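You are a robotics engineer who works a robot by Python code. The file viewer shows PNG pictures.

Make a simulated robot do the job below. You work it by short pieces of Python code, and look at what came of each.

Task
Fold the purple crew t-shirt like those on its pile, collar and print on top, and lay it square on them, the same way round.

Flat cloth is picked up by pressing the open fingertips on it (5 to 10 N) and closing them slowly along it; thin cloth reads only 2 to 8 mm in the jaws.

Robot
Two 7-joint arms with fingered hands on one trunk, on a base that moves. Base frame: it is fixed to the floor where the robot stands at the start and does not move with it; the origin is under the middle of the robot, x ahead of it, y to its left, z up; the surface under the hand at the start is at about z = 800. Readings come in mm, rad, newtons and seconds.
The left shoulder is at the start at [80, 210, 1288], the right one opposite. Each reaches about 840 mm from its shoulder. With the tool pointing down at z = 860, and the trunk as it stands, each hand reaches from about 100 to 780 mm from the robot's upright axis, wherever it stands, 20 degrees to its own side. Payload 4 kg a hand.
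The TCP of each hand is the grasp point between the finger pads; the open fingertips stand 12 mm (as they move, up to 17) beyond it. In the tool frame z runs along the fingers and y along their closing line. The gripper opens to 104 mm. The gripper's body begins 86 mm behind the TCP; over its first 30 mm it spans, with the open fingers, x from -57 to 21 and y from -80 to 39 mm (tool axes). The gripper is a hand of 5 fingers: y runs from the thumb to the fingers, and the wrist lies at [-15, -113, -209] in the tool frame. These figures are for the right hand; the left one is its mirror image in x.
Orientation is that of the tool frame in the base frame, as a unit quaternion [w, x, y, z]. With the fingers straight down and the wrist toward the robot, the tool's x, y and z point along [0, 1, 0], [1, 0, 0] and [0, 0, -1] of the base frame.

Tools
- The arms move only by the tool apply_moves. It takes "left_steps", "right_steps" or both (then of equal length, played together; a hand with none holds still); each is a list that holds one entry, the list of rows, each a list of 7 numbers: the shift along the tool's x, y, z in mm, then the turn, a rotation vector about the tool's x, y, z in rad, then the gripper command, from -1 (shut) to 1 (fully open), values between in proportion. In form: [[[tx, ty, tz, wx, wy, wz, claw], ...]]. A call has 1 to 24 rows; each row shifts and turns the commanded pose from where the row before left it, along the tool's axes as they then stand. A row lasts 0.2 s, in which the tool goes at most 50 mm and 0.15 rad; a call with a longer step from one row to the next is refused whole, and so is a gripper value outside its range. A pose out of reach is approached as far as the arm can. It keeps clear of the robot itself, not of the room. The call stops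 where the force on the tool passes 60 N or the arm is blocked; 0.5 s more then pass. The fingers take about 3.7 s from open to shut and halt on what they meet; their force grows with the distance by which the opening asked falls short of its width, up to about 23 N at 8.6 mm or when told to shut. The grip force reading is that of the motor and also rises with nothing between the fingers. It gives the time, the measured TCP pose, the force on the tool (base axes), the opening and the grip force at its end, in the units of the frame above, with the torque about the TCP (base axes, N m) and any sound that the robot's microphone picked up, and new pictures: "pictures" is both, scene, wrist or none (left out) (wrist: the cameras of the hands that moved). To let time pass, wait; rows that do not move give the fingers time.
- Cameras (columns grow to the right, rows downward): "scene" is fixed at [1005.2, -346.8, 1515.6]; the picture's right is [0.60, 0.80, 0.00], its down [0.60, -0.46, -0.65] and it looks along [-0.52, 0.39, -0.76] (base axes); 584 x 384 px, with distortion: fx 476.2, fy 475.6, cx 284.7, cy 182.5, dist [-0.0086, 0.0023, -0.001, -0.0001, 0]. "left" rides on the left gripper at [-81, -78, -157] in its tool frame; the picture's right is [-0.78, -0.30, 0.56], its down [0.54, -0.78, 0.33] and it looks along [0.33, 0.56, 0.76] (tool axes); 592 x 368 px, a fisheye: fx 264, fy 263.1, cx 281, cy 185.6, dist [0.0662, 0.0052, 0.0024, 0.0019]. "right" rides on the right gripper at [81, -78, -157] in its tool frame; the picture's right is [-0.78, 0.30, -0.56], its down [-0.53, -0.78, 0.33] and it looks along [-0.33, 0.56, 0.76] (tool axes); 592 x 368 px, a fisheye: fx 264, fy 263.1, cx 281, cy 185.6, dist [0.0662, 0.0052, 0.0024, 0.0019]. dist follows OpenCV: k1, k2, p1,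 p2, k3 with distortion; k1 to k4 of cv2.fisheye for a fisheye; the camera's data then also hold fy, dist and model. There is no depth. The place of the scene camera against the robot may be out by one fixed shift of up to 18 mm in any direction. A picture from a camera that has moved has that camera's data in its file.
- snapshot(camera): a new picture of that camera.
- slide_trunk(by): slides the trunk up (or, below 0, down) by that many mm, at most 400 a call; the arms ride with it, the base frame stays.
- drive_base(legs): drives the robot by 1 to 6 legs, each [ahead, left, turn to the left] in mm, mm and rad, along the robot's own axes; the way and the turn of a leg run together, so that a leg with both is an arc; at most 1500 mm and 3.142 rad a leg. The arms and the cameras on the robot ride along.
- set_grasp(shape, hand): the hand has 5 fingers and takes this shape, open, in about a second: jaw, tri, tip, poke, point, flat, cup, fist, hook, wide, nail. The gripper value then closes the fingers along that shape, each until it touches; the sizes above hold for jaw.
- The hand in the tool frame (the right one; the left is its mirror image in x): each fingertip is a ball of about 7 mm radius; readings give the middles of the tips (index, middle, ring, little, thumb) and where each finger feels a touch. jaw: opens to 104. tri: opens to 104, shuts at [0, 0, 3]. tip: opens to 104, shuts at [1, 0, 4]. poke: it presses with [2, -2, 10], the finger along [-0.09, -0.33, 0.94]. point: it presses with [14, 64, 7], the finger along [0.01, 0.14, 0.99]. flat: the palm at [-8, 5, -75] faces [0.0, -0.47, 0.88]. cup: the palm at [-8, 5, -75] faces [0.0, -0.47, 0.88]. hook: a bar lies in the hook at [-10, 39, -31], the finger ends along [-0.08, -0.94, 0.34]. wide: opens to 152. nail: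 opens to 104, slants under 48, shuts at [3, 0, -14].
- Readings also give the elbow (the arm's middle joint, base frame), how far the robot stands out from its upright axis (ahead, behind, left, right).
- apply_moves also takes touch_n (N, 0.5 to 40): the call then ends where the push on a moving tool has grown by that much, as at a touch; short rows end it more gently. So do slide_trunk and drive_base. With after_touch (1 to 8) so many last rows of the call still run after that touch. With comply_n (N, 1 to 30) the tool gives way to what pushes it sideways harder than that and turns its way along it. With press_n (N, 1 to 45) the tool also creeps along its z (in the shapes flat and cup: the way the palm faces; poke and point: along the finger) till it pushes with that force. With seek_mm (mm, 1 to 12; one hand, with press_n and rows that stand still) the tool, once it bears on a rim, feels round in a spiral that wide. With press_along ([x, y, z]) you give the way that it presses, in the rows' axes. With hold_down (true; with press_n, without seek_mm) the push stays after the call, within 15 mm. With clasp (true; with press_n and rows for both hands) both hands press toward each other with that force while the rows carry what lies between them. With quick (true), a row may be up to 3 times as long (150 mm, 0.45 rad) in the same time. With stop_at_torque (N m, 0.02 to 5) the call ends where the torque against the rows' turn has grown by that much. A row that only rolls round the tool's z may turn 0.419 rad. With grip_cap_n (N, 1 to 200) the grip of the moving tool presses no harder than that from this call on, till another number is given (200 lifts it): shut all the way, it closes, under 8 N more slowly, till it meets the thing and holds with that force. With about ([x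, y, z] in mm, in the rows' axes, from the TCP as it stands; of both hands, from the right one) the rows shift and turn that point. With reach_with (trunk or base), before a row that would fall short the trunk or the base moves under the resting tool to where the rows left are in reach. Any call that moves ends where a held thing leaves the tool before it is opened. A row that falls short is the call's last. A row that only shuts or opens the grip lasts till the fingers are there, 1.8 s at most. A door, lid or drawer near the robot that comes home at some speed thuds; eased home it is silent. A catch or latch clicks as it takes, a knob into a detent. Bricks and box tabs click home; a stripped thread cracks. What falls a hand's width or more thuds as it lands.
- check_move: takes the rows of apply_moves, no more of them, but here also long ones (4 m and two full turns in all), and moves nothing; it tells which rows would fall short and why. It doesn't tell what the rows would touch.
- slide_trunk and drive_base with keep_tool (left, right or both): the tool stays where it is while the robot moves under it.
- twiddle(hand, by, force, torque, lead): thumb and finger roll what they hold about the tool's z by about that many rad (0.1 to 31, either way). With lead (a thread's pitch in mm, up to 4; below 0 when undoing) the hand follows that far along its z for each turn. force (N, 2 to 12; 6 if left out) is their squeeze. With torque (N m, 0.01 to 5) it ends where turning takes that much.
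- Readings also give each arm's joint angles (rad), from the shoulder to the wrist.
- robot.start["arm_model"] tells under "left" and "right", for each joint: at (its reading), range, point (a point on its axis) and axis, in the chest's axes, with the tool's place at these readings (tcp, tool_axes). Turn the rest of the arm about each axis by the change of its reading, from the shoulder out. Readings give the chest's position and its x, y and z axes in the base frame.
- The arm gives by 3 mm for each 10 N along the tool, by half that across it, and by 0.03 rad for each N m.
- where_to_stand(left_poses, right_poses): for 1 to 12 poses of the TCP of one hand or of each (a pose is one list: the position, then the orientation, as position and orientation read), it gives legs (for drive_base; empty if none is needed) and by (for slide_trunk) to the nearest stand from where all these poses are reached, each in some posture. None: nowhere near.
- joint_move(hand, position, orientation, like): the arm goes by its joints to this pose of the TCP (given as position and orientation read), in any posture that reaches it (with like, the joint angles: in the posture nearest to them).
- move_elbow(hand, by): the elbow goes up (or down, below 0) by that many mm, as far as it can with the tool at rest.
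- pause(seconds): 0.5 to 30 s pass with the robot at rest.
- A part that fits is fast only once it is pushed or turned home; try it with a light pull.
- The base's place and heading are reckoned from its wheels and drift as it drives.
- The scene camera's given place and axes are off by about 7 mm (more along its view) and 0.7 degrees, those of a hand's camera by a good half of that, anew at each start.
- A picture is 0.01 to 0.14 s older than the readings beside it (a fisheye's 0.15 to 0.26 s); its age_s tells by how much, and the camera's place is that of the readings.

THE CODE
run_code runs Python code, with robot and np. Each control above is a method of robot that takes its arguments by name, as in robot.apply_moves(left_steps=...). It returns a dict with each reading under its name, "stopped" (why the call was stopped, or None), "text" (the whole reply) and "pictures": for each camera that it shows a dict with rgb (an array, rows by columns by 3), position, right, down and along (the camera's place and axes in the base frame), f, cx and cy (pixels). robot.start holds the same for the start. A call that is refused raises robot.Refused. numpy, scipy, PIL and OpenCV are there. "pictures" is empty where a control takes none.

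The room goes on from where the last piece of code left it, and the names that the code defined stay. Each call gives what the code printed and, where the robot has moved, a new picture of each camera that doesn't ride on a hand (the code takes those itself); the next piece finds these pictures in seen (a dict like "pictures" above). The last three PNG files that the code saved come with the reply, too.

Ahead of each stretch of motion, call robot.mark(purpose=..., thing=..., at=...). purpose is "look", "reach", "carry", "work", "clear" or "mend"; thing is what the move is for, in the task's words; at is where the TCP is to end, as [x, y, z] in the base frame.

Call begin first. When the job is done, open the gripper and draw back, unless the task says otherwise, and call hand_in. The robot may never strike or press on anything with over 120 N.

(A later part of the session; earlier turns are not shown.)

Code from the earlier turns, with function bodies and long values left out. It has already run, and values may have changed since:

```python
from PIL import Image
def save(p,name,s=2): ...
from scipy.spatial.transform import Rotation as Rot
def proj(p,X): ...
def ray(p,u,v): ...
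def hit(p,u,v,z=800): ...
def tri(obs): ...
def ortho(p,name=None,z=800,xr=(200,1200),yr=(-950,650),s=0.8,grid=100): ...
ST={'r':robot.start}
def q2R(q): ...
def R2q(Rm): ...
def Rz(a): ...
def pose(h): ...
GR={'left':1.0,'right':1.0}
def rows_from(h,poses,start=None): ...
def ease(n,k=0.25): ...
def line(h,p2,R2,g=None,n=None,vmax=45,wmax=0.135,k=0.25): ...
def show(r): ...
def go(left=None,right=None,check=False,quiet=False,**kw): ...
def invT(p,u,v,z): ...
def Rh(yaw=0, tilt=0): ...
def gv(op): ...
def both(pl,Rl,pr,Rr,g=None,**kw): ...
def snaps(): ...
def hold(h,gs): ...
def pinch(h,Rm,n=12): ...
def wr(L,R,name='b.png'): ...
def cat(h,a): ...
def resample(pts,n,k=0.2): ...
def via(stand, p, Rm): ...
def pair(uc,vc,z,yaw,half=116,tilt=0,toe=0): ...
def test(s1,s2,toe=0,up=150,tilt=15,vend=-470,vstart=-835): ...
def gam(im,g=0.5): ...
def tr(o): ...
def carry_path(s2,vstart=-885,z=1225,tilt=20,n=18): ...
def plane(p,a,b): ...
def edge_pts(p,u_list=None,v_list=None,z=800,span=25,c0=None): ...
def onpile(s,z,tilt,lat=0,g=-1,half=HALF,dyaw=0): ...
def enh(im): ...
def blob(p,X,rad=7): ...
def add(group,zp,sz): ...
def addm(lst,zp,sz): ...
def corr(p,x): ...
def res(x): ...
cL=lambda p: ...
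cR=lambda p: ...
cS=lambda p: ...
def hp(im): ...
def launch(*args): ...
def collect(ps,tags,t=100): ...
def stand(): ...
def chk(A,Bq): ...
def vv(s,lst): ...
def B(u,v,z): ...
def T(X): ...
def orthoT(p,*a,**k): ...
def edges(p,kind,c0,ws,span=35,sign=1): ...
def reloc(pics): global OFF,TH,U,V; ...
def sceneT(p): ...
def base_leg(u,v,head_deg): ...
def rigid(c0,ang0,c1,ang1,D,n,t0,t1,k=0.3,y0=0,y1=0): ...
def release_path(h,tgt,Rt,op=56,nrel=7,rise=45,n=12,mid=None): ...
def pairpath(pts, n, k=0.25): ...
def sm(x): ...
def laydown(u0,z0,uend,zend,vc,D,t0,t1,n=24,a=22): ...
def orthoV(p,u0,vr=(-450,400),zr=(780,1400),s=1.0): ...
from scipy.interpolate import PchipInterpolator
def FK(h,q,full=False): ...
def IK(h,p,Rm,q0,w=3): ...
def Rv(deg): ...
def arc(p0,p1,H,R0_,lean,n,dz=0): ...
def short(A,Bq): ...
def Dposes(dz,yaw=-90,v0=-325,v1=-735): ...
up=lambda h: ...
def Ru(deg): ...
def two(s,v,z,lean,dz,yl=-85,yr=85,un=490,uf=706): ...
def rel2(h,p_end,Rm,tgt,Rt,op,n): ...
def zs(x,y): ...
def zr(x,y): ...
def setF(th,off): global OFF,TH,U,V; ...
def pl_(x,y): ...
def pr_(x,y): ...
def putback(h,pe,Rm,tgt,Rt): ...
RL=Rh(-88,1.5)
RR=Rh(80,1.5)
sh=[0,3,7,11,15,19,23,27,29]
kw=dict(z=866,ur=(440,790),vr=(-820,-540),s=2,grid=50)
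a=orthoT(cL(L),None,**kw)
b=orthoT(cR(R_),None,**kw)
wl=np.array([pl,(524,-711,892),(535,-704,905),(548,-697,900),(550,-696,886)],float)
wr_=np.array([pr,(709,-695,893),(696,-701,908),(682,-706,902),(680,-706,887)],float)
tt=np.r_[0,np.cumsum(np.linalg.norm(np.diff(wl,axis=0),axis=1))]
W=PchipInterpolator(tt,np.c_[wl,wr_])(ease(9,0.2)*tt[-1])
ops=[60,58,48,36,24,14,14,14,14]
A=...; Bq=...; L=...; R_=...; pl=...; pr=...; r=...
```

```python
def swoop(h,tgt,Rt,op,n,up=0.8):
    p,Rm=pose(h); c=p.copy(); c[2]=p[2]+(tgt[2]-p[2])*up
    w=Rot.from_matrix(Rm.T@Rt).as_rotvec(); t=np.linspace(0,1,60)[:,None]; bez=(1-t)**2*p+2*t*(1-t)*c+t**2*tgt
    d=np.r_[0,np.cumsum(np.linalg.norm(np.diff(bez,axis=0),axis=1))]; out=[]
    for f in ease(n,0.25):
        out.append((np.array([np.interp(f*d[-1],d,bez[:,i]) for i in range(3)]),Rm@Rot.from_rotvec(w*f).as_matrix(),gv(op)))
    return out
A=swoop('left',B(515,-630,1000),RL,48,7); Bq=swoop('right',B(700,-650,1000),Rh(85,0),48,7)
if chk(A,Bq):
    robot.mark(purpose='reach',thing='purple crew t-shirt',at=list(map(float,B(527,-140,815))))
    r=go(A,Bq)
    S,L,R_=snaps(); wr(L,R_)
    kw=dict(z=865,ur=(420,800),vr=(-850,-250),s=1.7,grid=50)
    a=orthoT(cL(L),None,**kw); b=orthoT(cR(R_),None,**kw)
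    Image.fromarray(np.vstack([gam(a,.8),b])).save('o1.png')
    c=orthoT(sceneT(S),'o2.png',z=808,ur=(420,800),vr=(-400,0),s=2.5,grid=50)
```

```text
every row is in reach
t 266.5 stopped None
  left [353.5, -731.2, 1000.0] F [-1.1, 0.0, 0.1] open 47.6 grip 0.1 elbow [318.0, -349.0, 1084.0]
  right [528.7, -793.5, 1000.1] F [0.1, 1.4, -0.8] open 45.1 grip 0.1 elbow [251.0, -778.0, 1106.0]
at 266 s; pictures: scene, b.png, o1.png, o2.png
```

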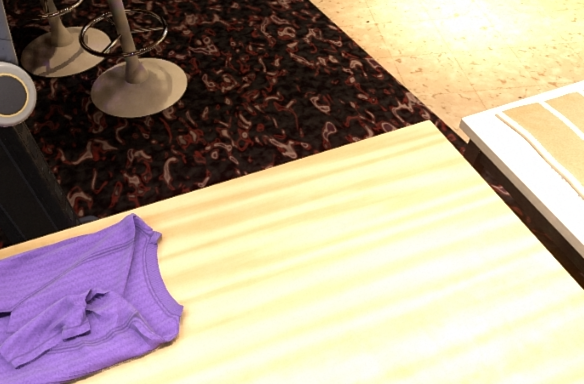

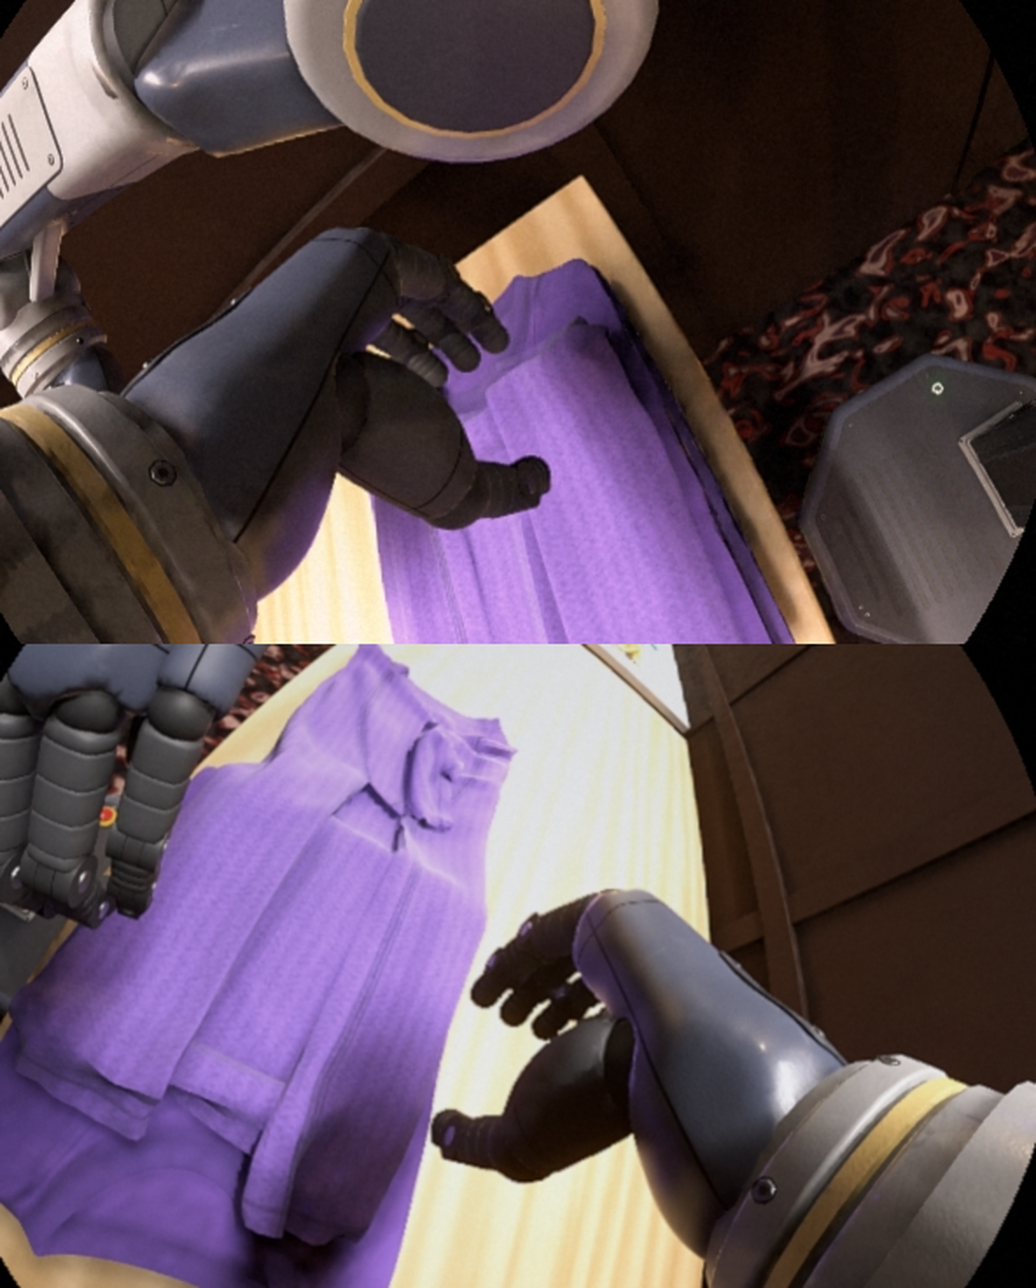

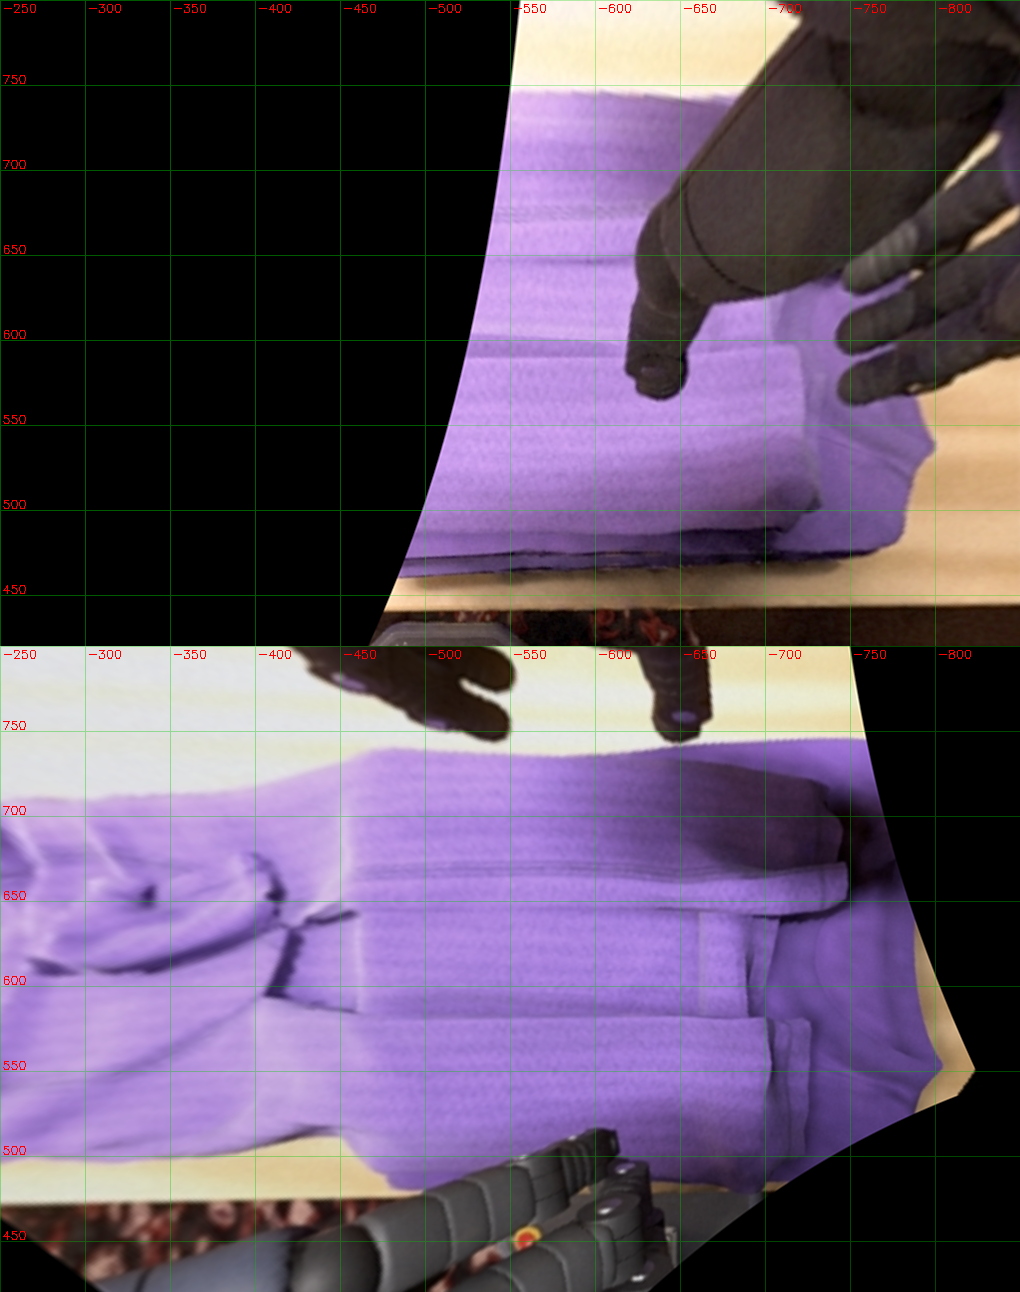

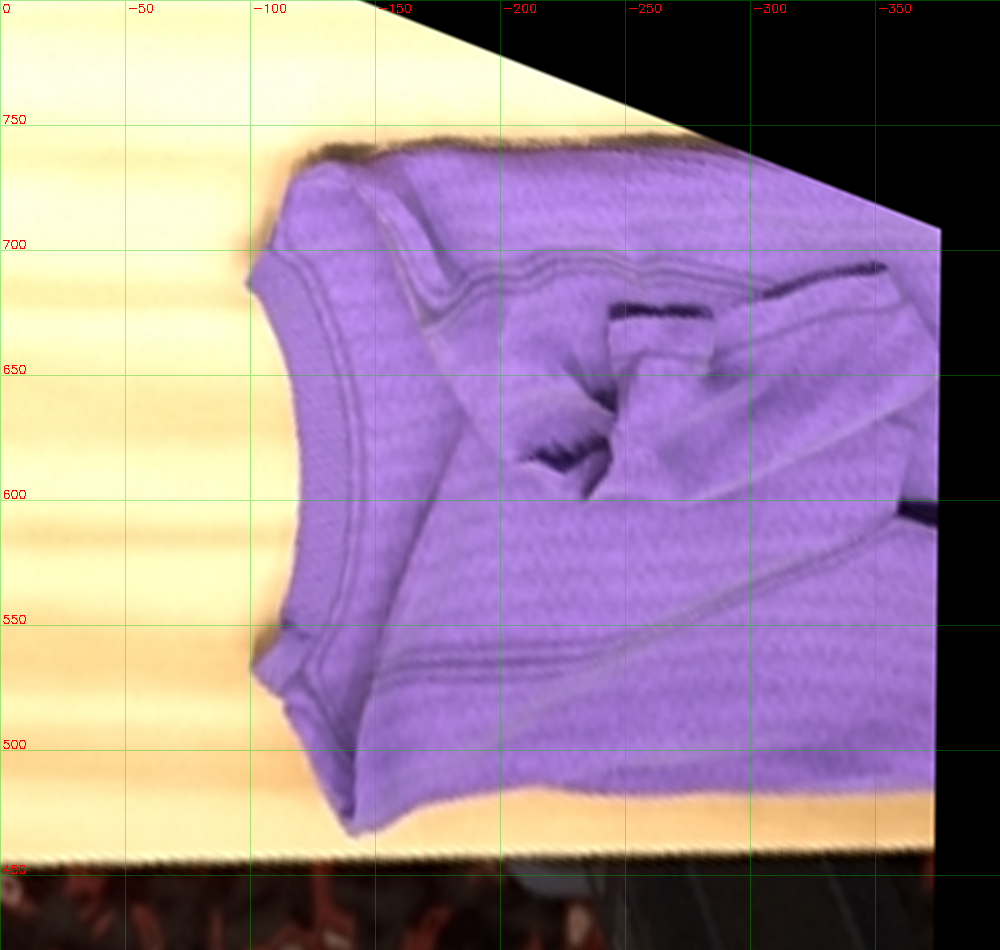

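```python
Lpile,Rpile=cL(L),cR(R_)
sE=(185,-225,0)
(tl,Rtl,_),(tr_,Rtr,_)=two(sE,-115,930,0,0,yl=-88,yr=85,un=510,uf=710)
A=line('left',tl,Rtl,gv(48),n=11); Bq=line('right',tr_,Rtr,gv(48),n=11)
print(np.round(T(tl)),np.round(T(tr_)))
if chk(A,Bq):
    r=go(A,Bq)
    L0,R0_=[robot.snapshot(camera=c)['pictures'][c] for c in ('left','right')]
    r=robot.drive_base(legs=[base_leg(*sE)]); ST['r']=r; show(r); print(stand())
    S,L,R_=snaps(); wr(L,R_)
    print(T(pose('left')[0]),T(pose('right')[0]))
    cl2=cL(L); cr2=cR(R_)
    kw=dict(z=805,ur=(440,780),vr=(-230,-50),s=3,grid=25)
    Image.fromarray(np.hstack([gam(orthoT(cl2,None,**kw),.8),gam(orthoT(cr2,None,**kw),.8)])).save('o1.png')
```

```text
[ 505. -314.  930.] [ 705. -314.  930.]
every row is in reach
t 269.6 stopped None
  left [416.7, -421.4, 930.1] F [0.6, -0.4, -0.2] open 47.6 grip 0.0 elbow [166.0, -268.0, 1051.0]
  right [608.5, -466.8, 930.2] F [0.0, 1.1, 0.0] open 45.1 grip 0.0 elbow [294.0, -666.0, 1116.0]
t 271.8 stopped None
  left [464.7, -223.7, 930.0] F [1.2, 0.2, 0.1] open 47.6 grip 0.1 elbow [213.0, -73.0, 1051.0]
  right [657.3, -267.2, 930.0] F [-0.1, 1.5, 0.3] open 45.1 grip 0.0 elbow [344.0, -470.0, 1116.0]
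(np.float64(186.0), np.float64(-225.0), np.float64(0.3))
[ 508.44262829 -110.43057922  930.        ] [ 705.88841208 -108.95665133  930.        ]
at 272 s; pictures: scene, b.png, o1.png
```

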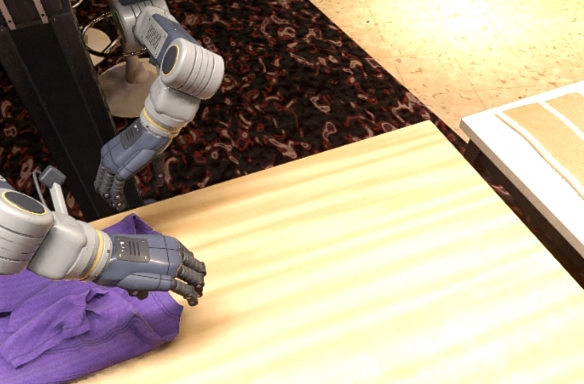

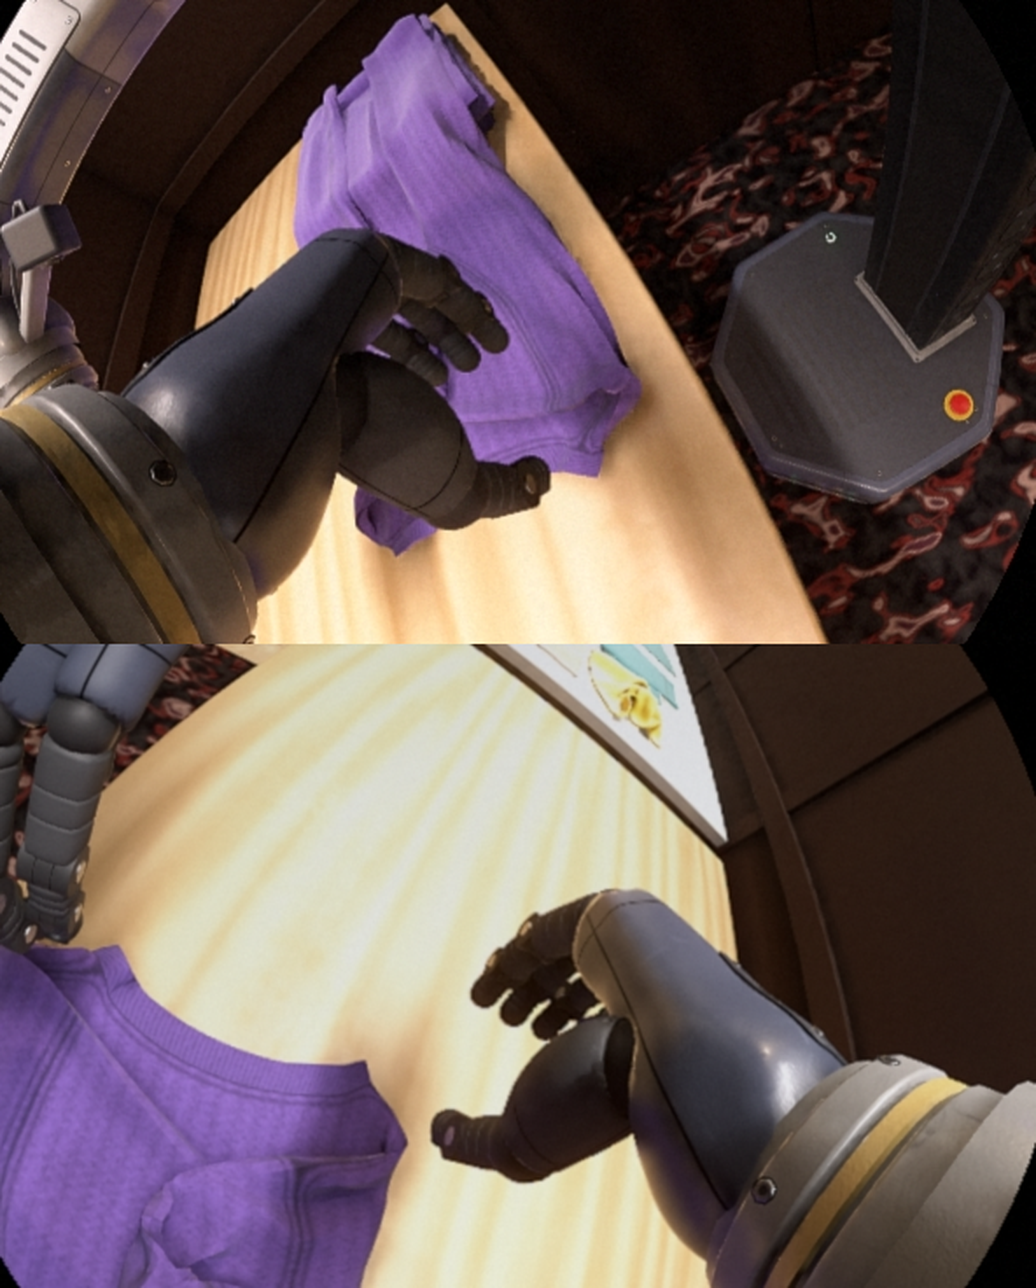

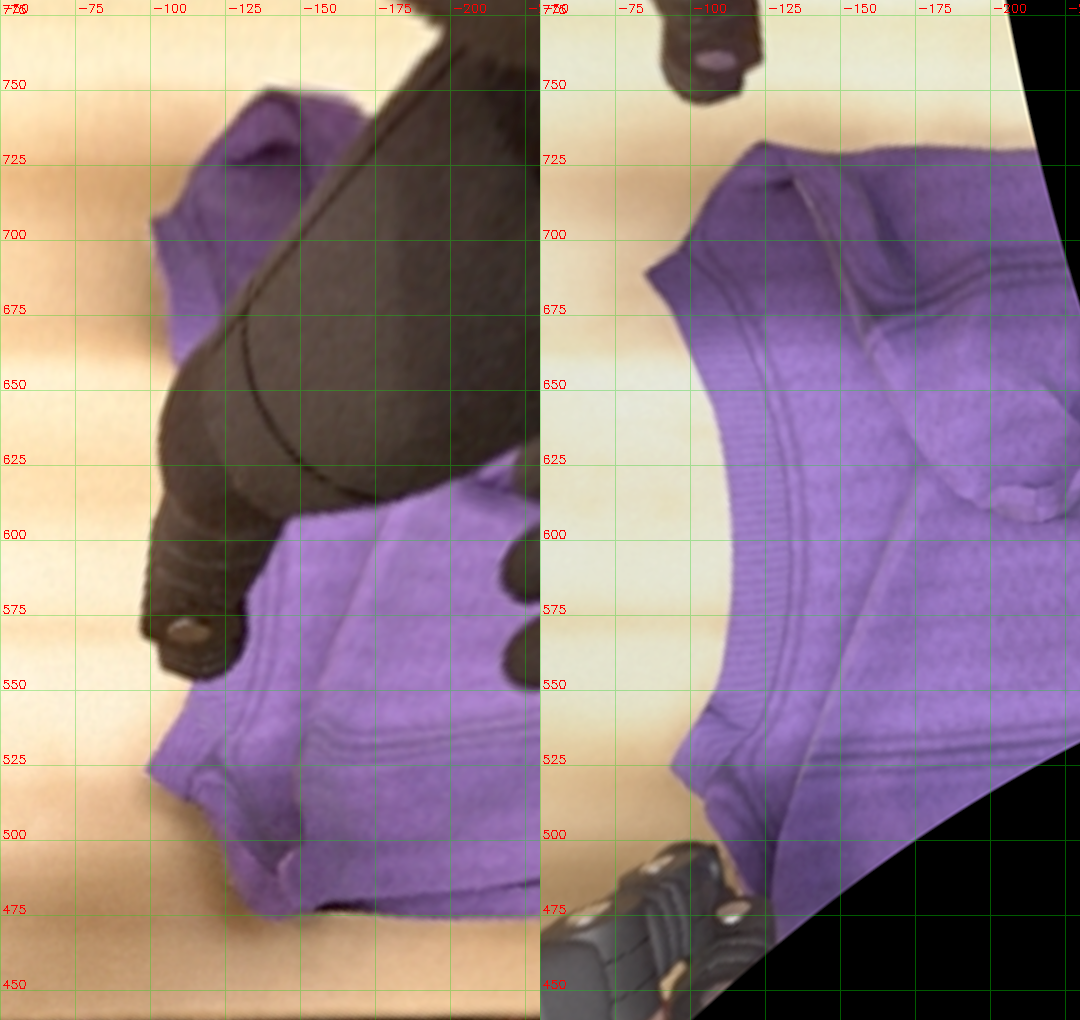

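```python
Image.fromarray(gam(L['rgb'][195:290,290:385],.8)).resize((950,950),Image.LANCZOS).save('z1.png')
Image.fromarray(gam(R_['rgb'][150:240,0:110],.8)).resize((1100,900),Image.LANCZOS).save('z2.png')
Sx=robot.snapshot(camera='scene')['pictures']['scene']
Image.fromarray(gam(seenS['rgb'] if 'seenS' in globals() else Sx['rgb'],.9)[190:360,90:220]).resize((910,1190),Image.LANCZOS).save('z3.png')
print(T(cl2['position']),T(cr2['position']))
```

```text
[ 425.69600482  -32.03149426 1080.77957514] [ 622.63982199 -179.49097934 1080.30829811]
at 272 s; pictures: z1.png, z2.png, z3.png
```

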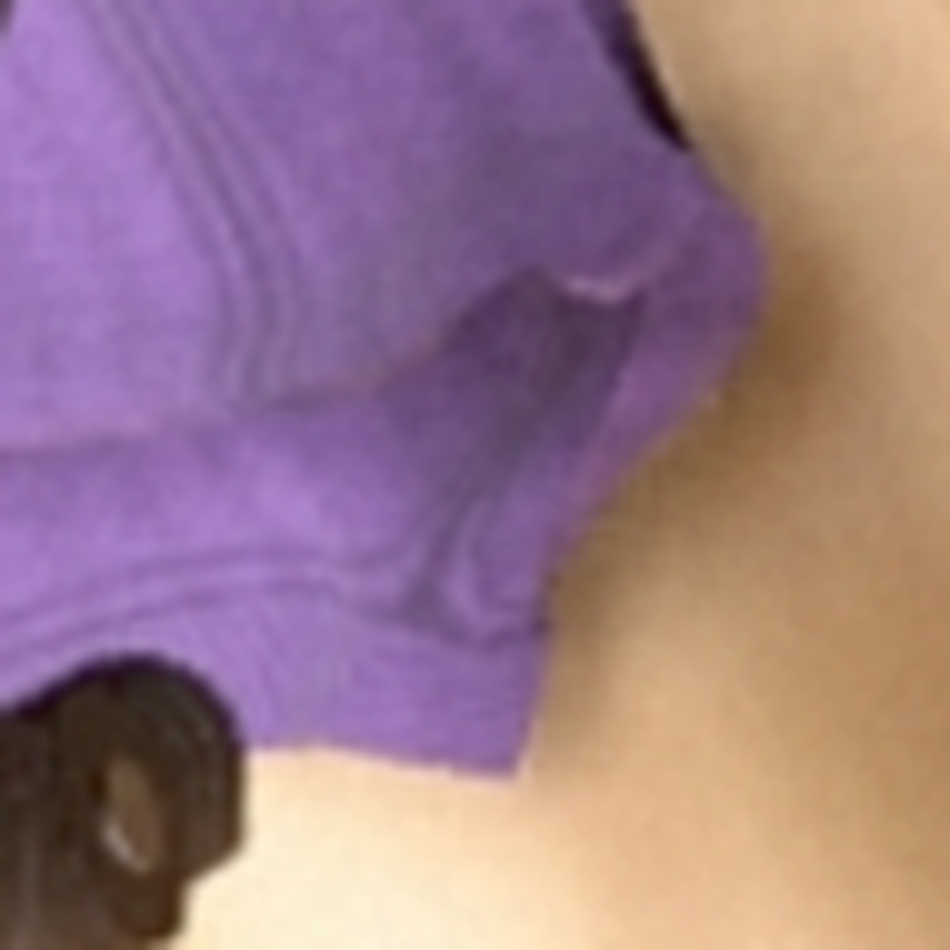

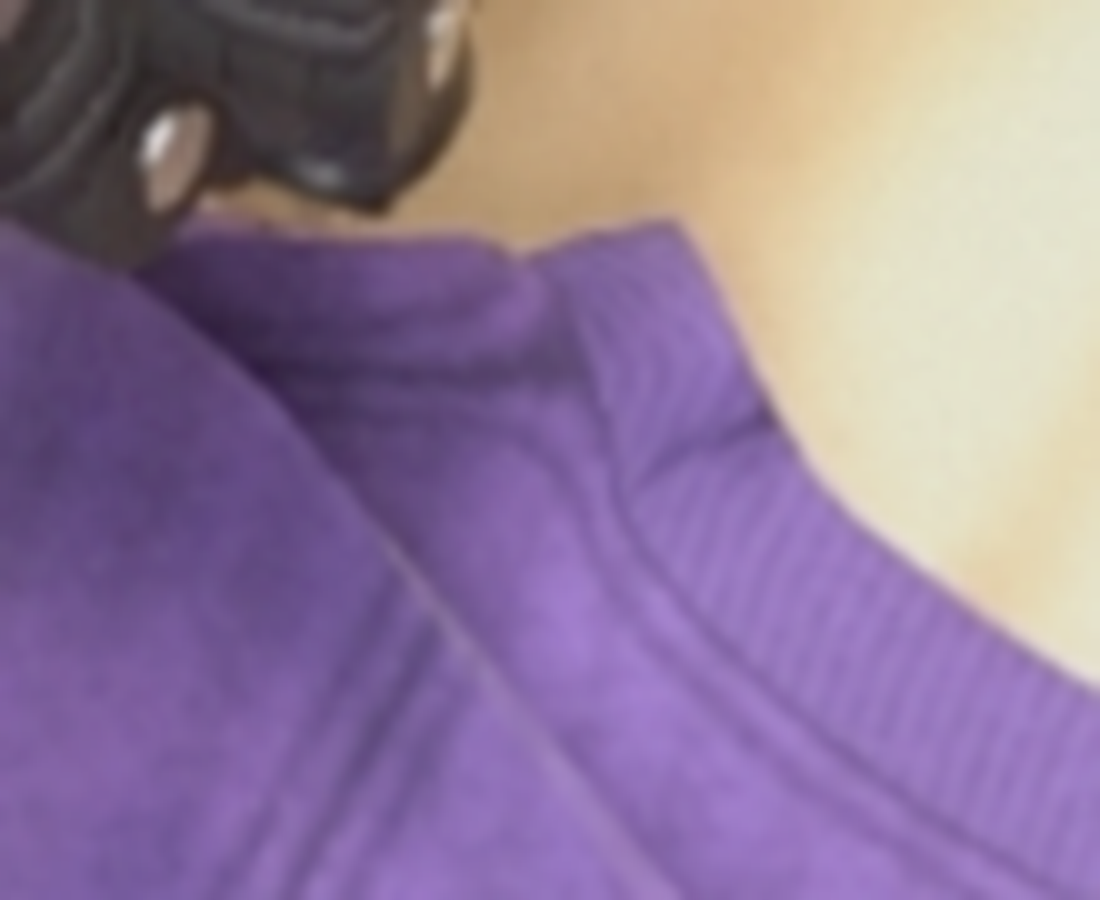

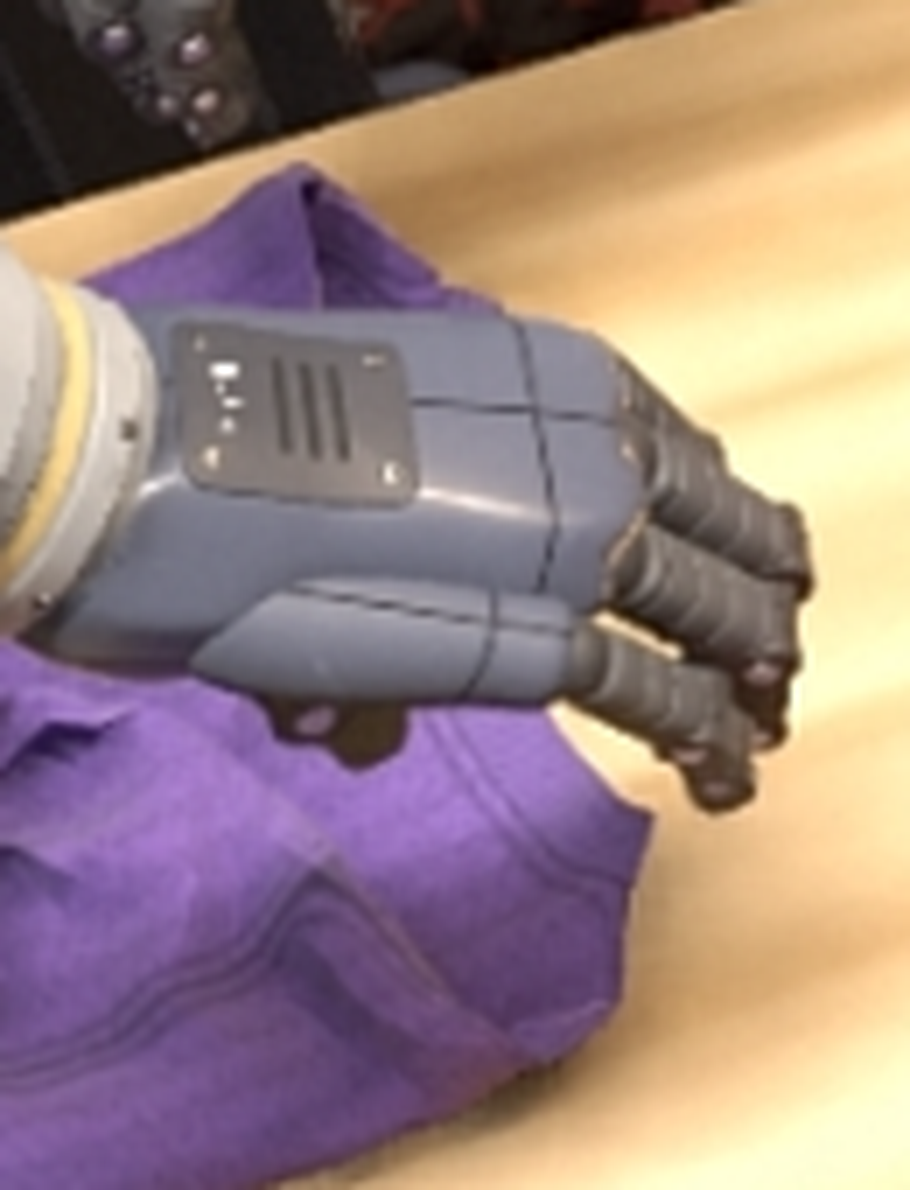

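```python
TILT=24
RLs=Rh(-88,TILT); RRs=Rh(85,-TILT)
def tcp_for(h,u,v,o,lift=0.0):
    # TCP so that the outer tip (thumb of left, index+middle of right) rests on the table at (u,v)
    y0=o/2+7
    if h=='left': return B(u,v,808.3+lift)-RLs@np.array([0,-y0,2.5])
    return B(u,v,808.3+lift)-RRs@np.array([0,y0,4.0])
for dz in (0,40,70):
    d=np.array([0,0,dz])
    A=[(tcp_for('left',497,-100,64,70)+d,RLs,0),(tcp_for('left',497,-100,64)+d,RLs,0),(tcp_for('left',497,-148,64)+d,RLs,0),(tcp_for('left',497,-148,8)+d,RLs,0),(B(500,-200,900)+d,Rh(-88,10),0),(B(503,-280,985)+d,Rh(-88,-5),0)]
    Bq=[(tcp_for('right',704,-92,64,70)+d,RRs,0),(tcp_for('right',704,-92,64)+d,RRs,0),(tcp_for('right',704,-147,64)+d,RRs,0),(tcp_for('right',704,-147,8)+d,RRs,0),(B(707,-200,900)+d,Rh(85,-10),0),(B(710,-280,985)+d,Rh(85,5),0)]
    print(dz,short(A,Bq))
print([np.round(T(a[0])) for a in A],[np.round(T(a[0])) for a in Bq])
```

```text
0 right hand would fall short: row 2 (row 2: joint 4 at its end (1 is at the shoulder); short by 5.0 mm and 0.0 rad; anoth
40 every row is in reach
70 every row is in reach
[array([ 498., -135.,  966.]), array([ 498., -135.,  896.]), array([ 498., -183.,  896.]), array([ 497., -157.,  885.]), array([ 500., -200.,  970.]), array([ 503., -280., 1055.])] [array([ 701., -126.,  968.]), array([ 701., -126.,  898.]), array([ 701., -181.,  898.]), array([ 703., -155.,  886.]), array([ 707., -200.,  970.]), array([ 710., -280., 1055.])]
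at 272 s; pictures: scene
```

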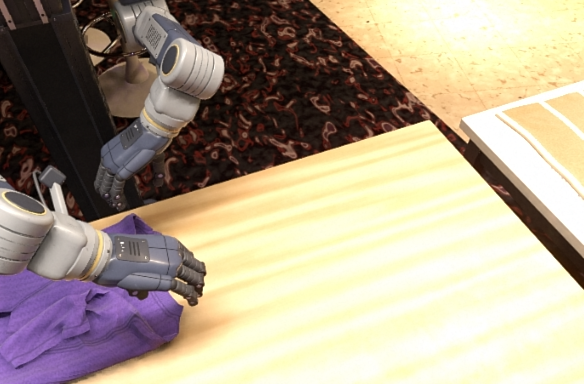

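```python
RRs=Rh(72,-TILT)
A=line('left',tcp_for('left',497,-100,64,1.0),RLs,gv(64),n=7); Bq=line('right',tcp_for('right',708,-94,64,1.0),RRs,gv(64),n=7)
if chk(A,Bq):
    robot.mark(purpose='reach',thing='purple crew t-shirt',at=list(map(float,tcp_for('left',497,-148,8))))
    r=go(A,Bq)
    def tips(h):
        p,Rm=pose(h); return np.round([T(p+Rm@np.array(x)) for x in ST['r'][h+'_fingertips']],1).tolist()
    print(tips('left'),tips('right'))
    S,L,R_=snaps(); wr(L,R_)
    Image.fromarray(gam(S['rgb'][170:384,60:260],.9)).resize((1000,1070),Image.LANCZOS).save('z1.png')
```

```text
every row is in reach
t 273.6 stopped None
  left [449.2, -244.7, 828.5] F [0.7, -0.1, 2.5] open 63.3 grip 0.0 elbow [209.0, -78.0, 1051.0]
  right [644.1, -282.8, 829.1] F [-0.1, 1.0, 1.6] open 65.1 grip 0.0 elbow [386.0, -415.0, 1171.0]
[[493.6, -172.1, 840.5], [510.2, -171.0, 840.6], [527.5, -170.5, 843.8], [541.6, -165.1, 855.7], [496.8, -99.4, 809.0]] [[700.5, -93.8, 809.6], [717.4, -98.6, 809.6], [734.3, -101.4, 812.8], [751.2, -100.1, 822.9], [685.6, -163.0, 843.0]]
at 274 s; pictures: scene, b.png, z1.png
```

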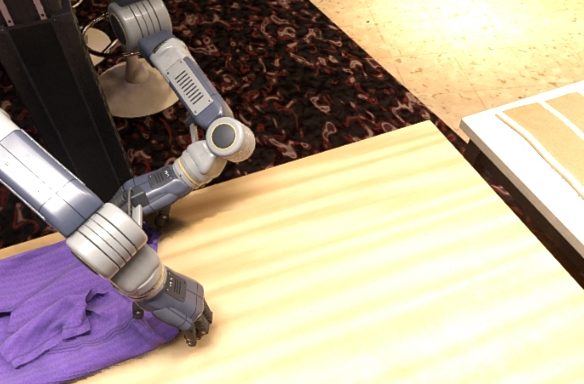

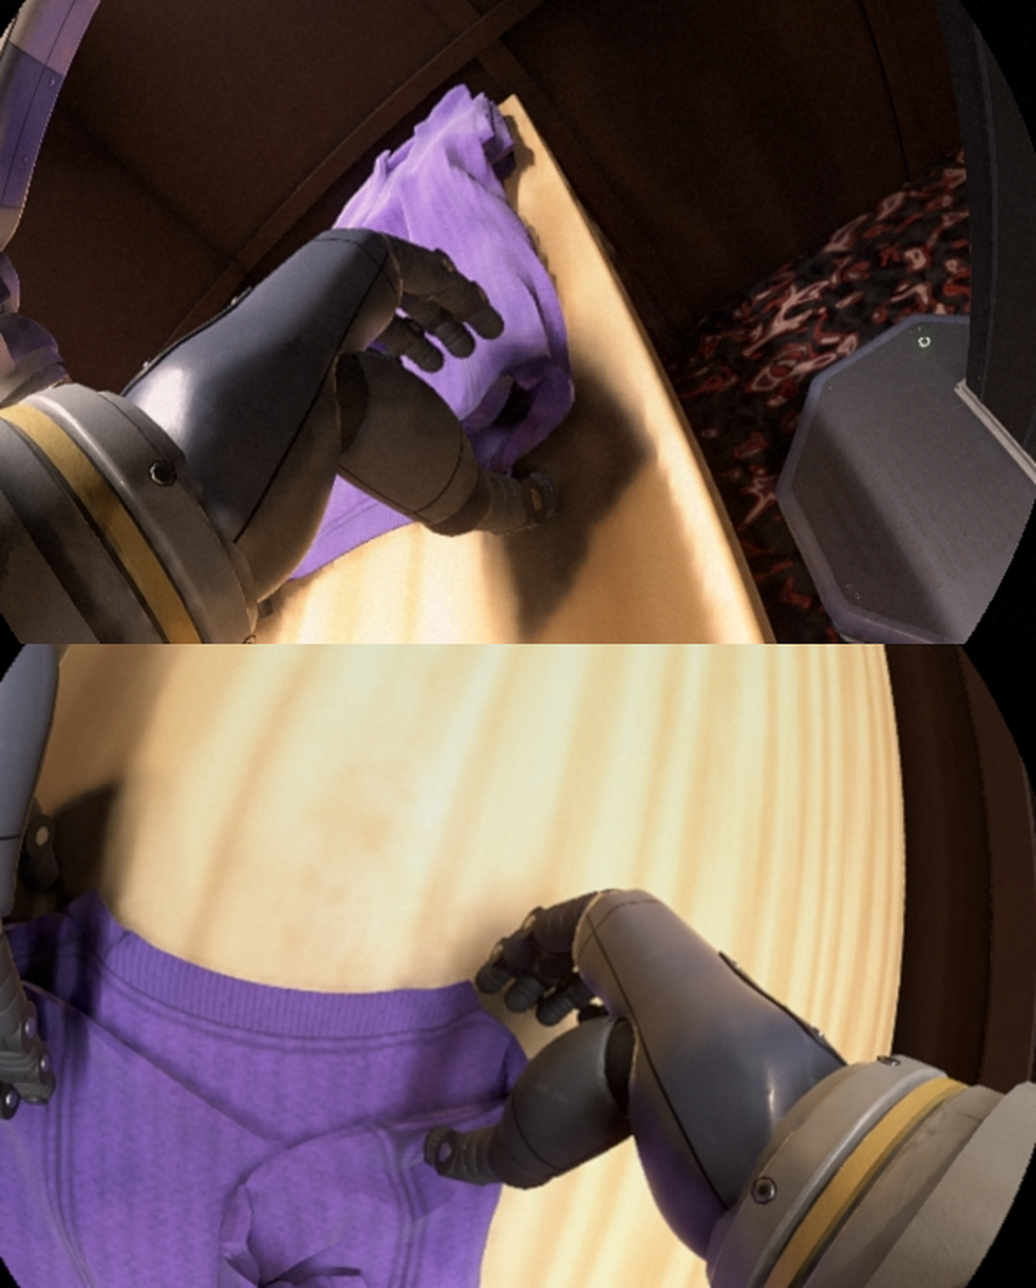

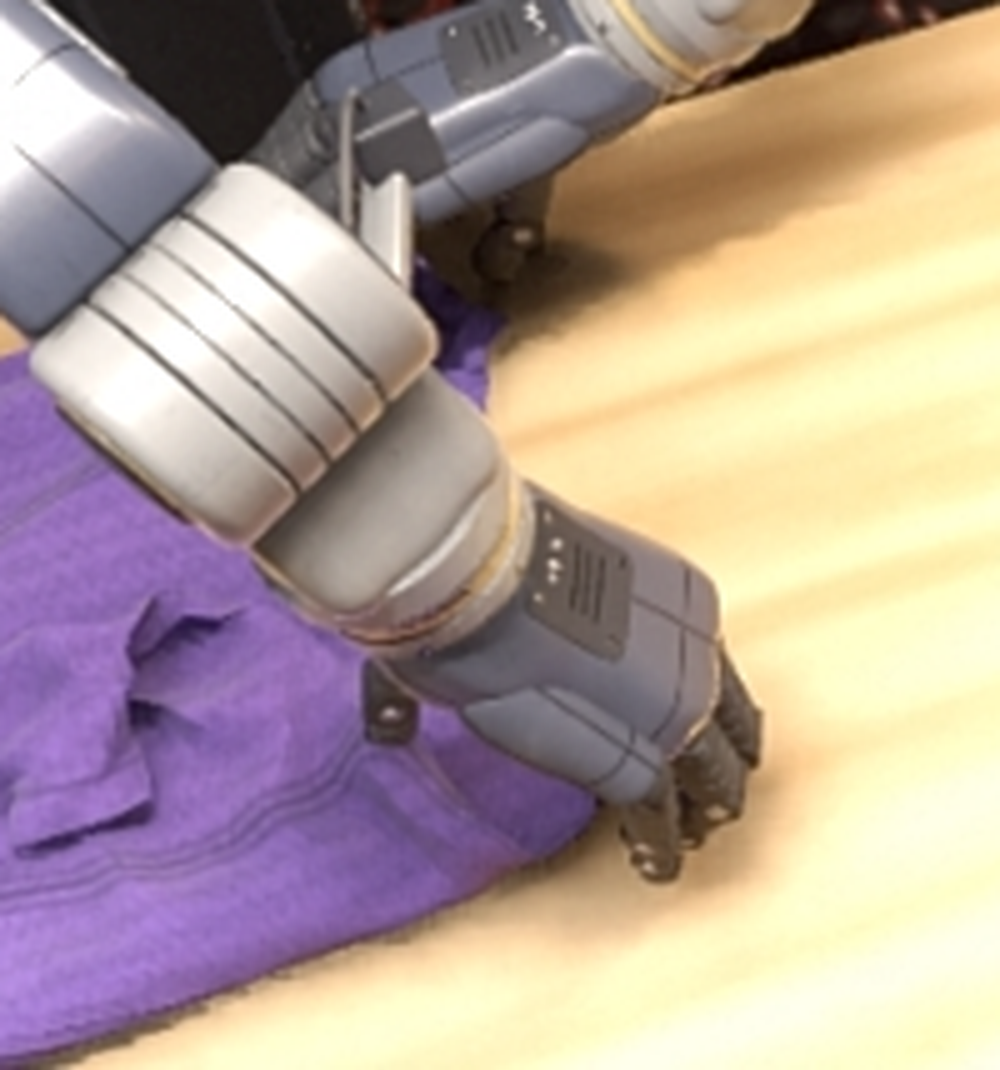

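```python
A=[(tcp_for('left',497+2*s,-100-44*s,64,0.8),RLs,gv(64)) for s in ease(6,0.25)]
Bq=[(tcp_for('right',708-4*s,-94-48*s,64,0.6),RRs,gv(64)) for s in ease(6,0.25)]
r=go(A,Bq)
print(tips('left'),tips('right'))
S,L,R_=snaps(); wr(L,R_)
Image.fromarray(gam(S['rgb'][170:384,40:240],.9)).resize((1000,1070),Image.LANCZOS).save('z1.png')
Image.fromarray(gam(L['rgb'][150:340,200:380],.55)).resize((900,950),Image.LANCZOS).save('z2.png')
```

```text
t 275.2 stopped None
  left [441.8, -287.6, 828.7] F [0.8, 1.3, 6.6] open 64.0 grip 0.0 elbow [203.0, -74.0, 1052.0]
  right [630.6, -328.3, 828.6] F [-1.4, 2.3, 2.8] open 65.1 grip 0.2 elbow [357.0, -457.0, 1129.0]
[[496.1, -215.5, 840.8], [512.7, -214.4, 840.9], [530.0, -213.9, 844.3], [544.1, -208.4, 856.2], [499.5, -142.9, 809.1]] [[697.8, -141.3, 809.0], [714.7, -146.0, 809.2], [731.6, -148.8, 812.5], [748.4, -147.4, 822.7], [682.7, -210.3, 842.6]]
at 275 s; pictures: scene, b.png, z1.png, z2.png
```

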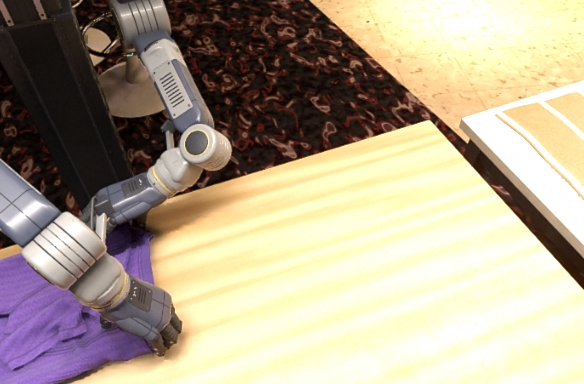

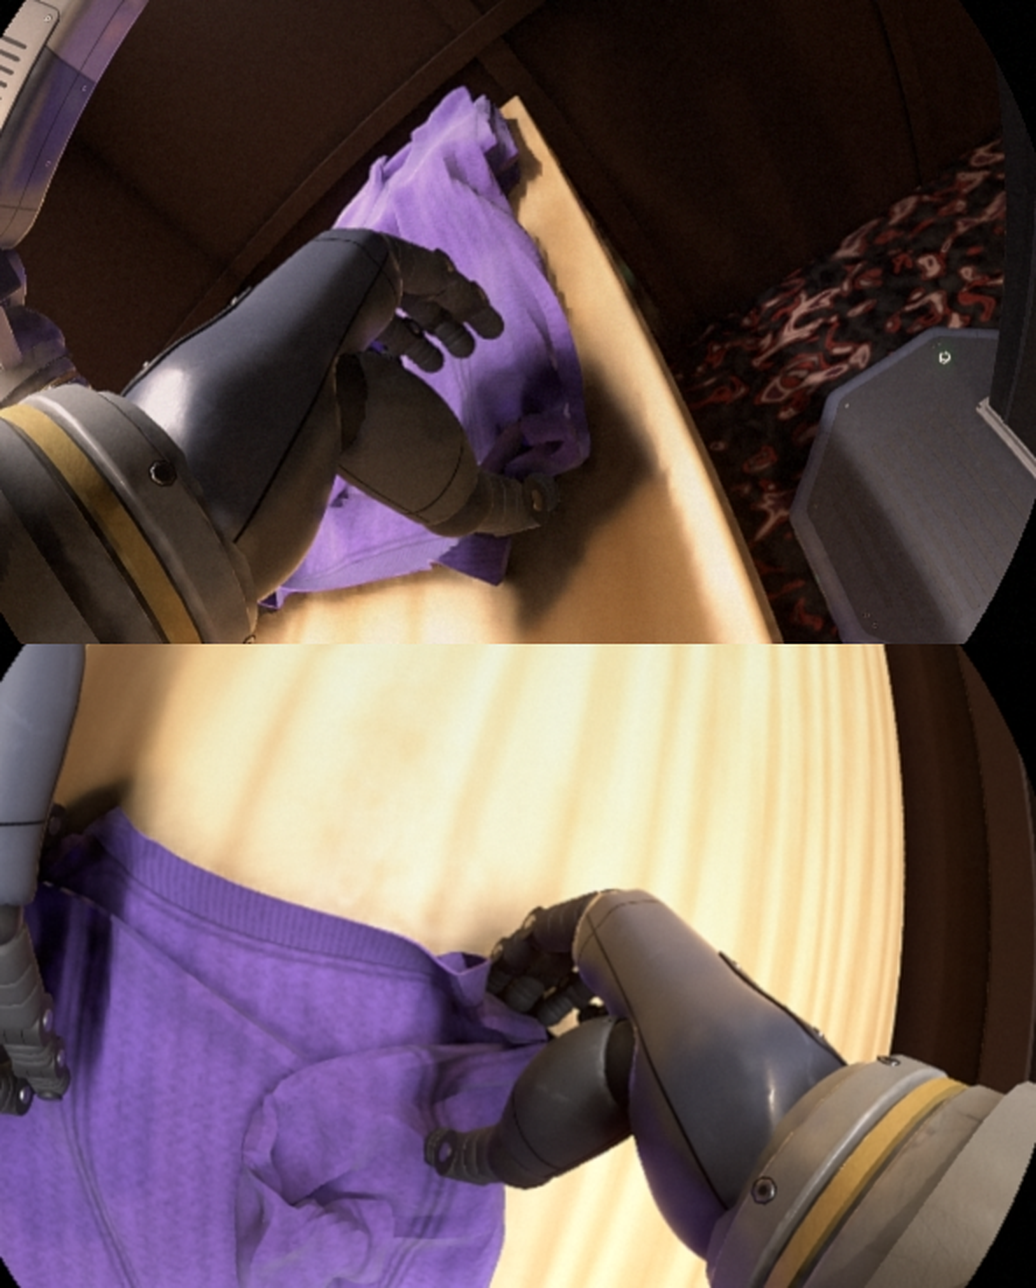

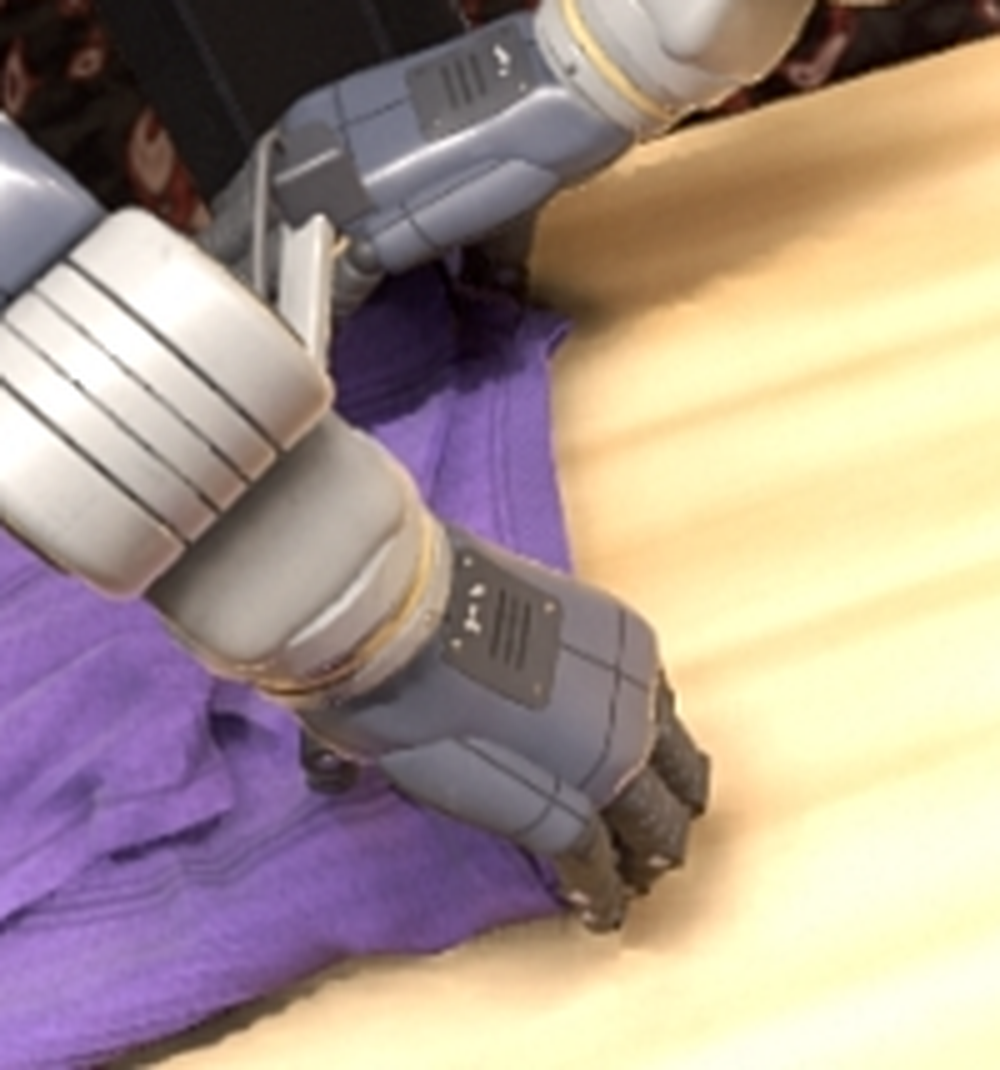

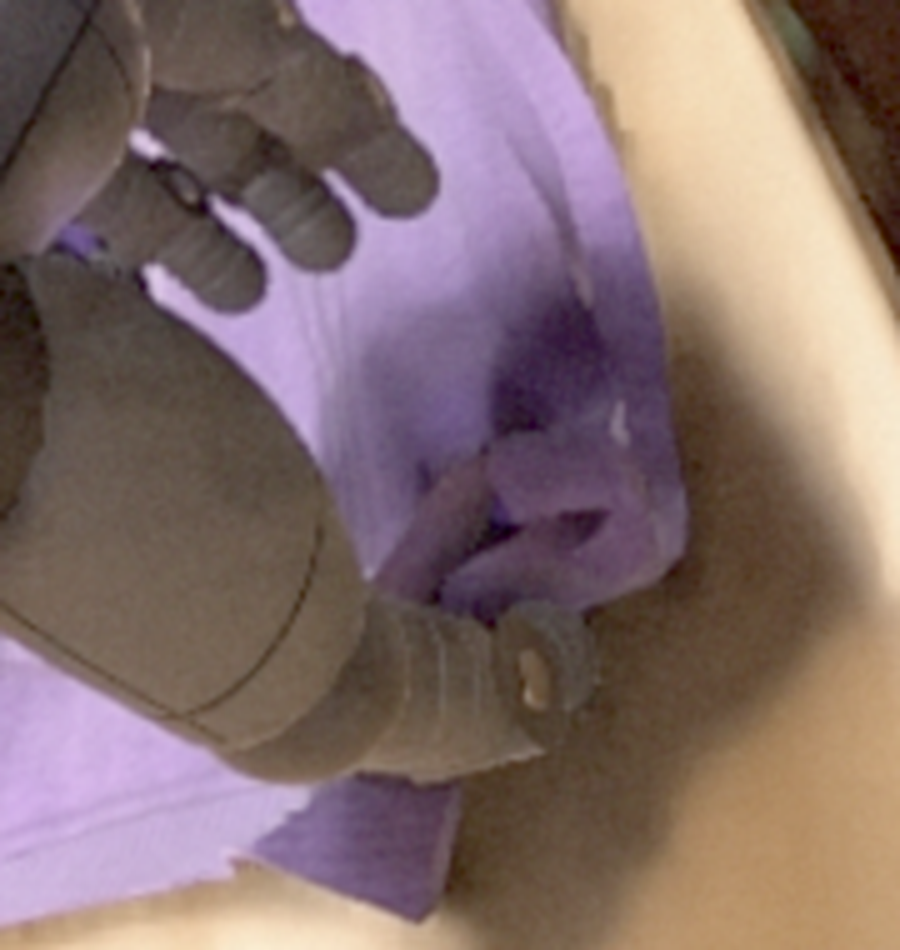

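```python
def tcp2(h,u,v,o,tilt,lift):
    y0=o/2+7
    if h=='left': Rm=Rh(-88,tilt); return B(u,v,808.3+lift)-Rm@np.array([0,-y0,2.5]),Rm
    Rm=Rh(72,-tilt); return B(u,v,808.3+lift)-Rm@np.array([0,y0,4.0]),Rm
os_=[60,55,50,45,40,35,30,25,20,15,10,6,6,6]; ts=[23,21,18,15,12,10,9,9,9,9,9,9,9,9]
A=[(*tcp2('left',499,-144,max(o,10),t,1.0),gv(o) if i<11 else -1) for i,(o,t) in enumerate(zip(os_,ts))]
Bq=[(*tcp2('right',704,-142,max(o,10),t,0.6),gv(o) if i<11 else -1) for i,(o,t) in enumerate(zip(os_,ts))]
r=go(A,Bq)
print(tips('left'),tips('right'))
S,L,R_=snaps(); wr(L,R_)
Image.fromarray(gam(R_['rgb'][130:310,180:380],.7)).resize((1000,900),Image.LANCZOS).save('z1.png')
Image.fromarray(gam(L['rgb'][150:340,200:380],.55)).resize((900,950),Image.LANCZOS).save('z2.png')
```

```text
t 278.7 stopped None
  left [444.3, -268.7, 813.7] F [0.8, -2.5, 4.3] open 11.9 grip 23.1 elbow [195.0, -71.0, 1054.0]
  right [642.6, -309.3, 816.1] F [-2.2, 1.4, 4.9] open 7.7 grip 23.0 elbow [332.0, -468.0, 1107.0]
[[494.2, -173.8, 811.7], [510.7, -173.5, 813.8], [527.1, -168.8, 814.0], [542.0, -166.1, 827.3], [496.9, -157.1, 814.3]] [[698.2, -140.2, 810.1], [714.6, -146.1, 811.8], [730.1, -153.8, 814.8], [746.4, -155.3, 826.9], [698.5, -153.9, 817.2]]
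at 279 s; pictures: scene, b.png, z1.png, z2.png
```

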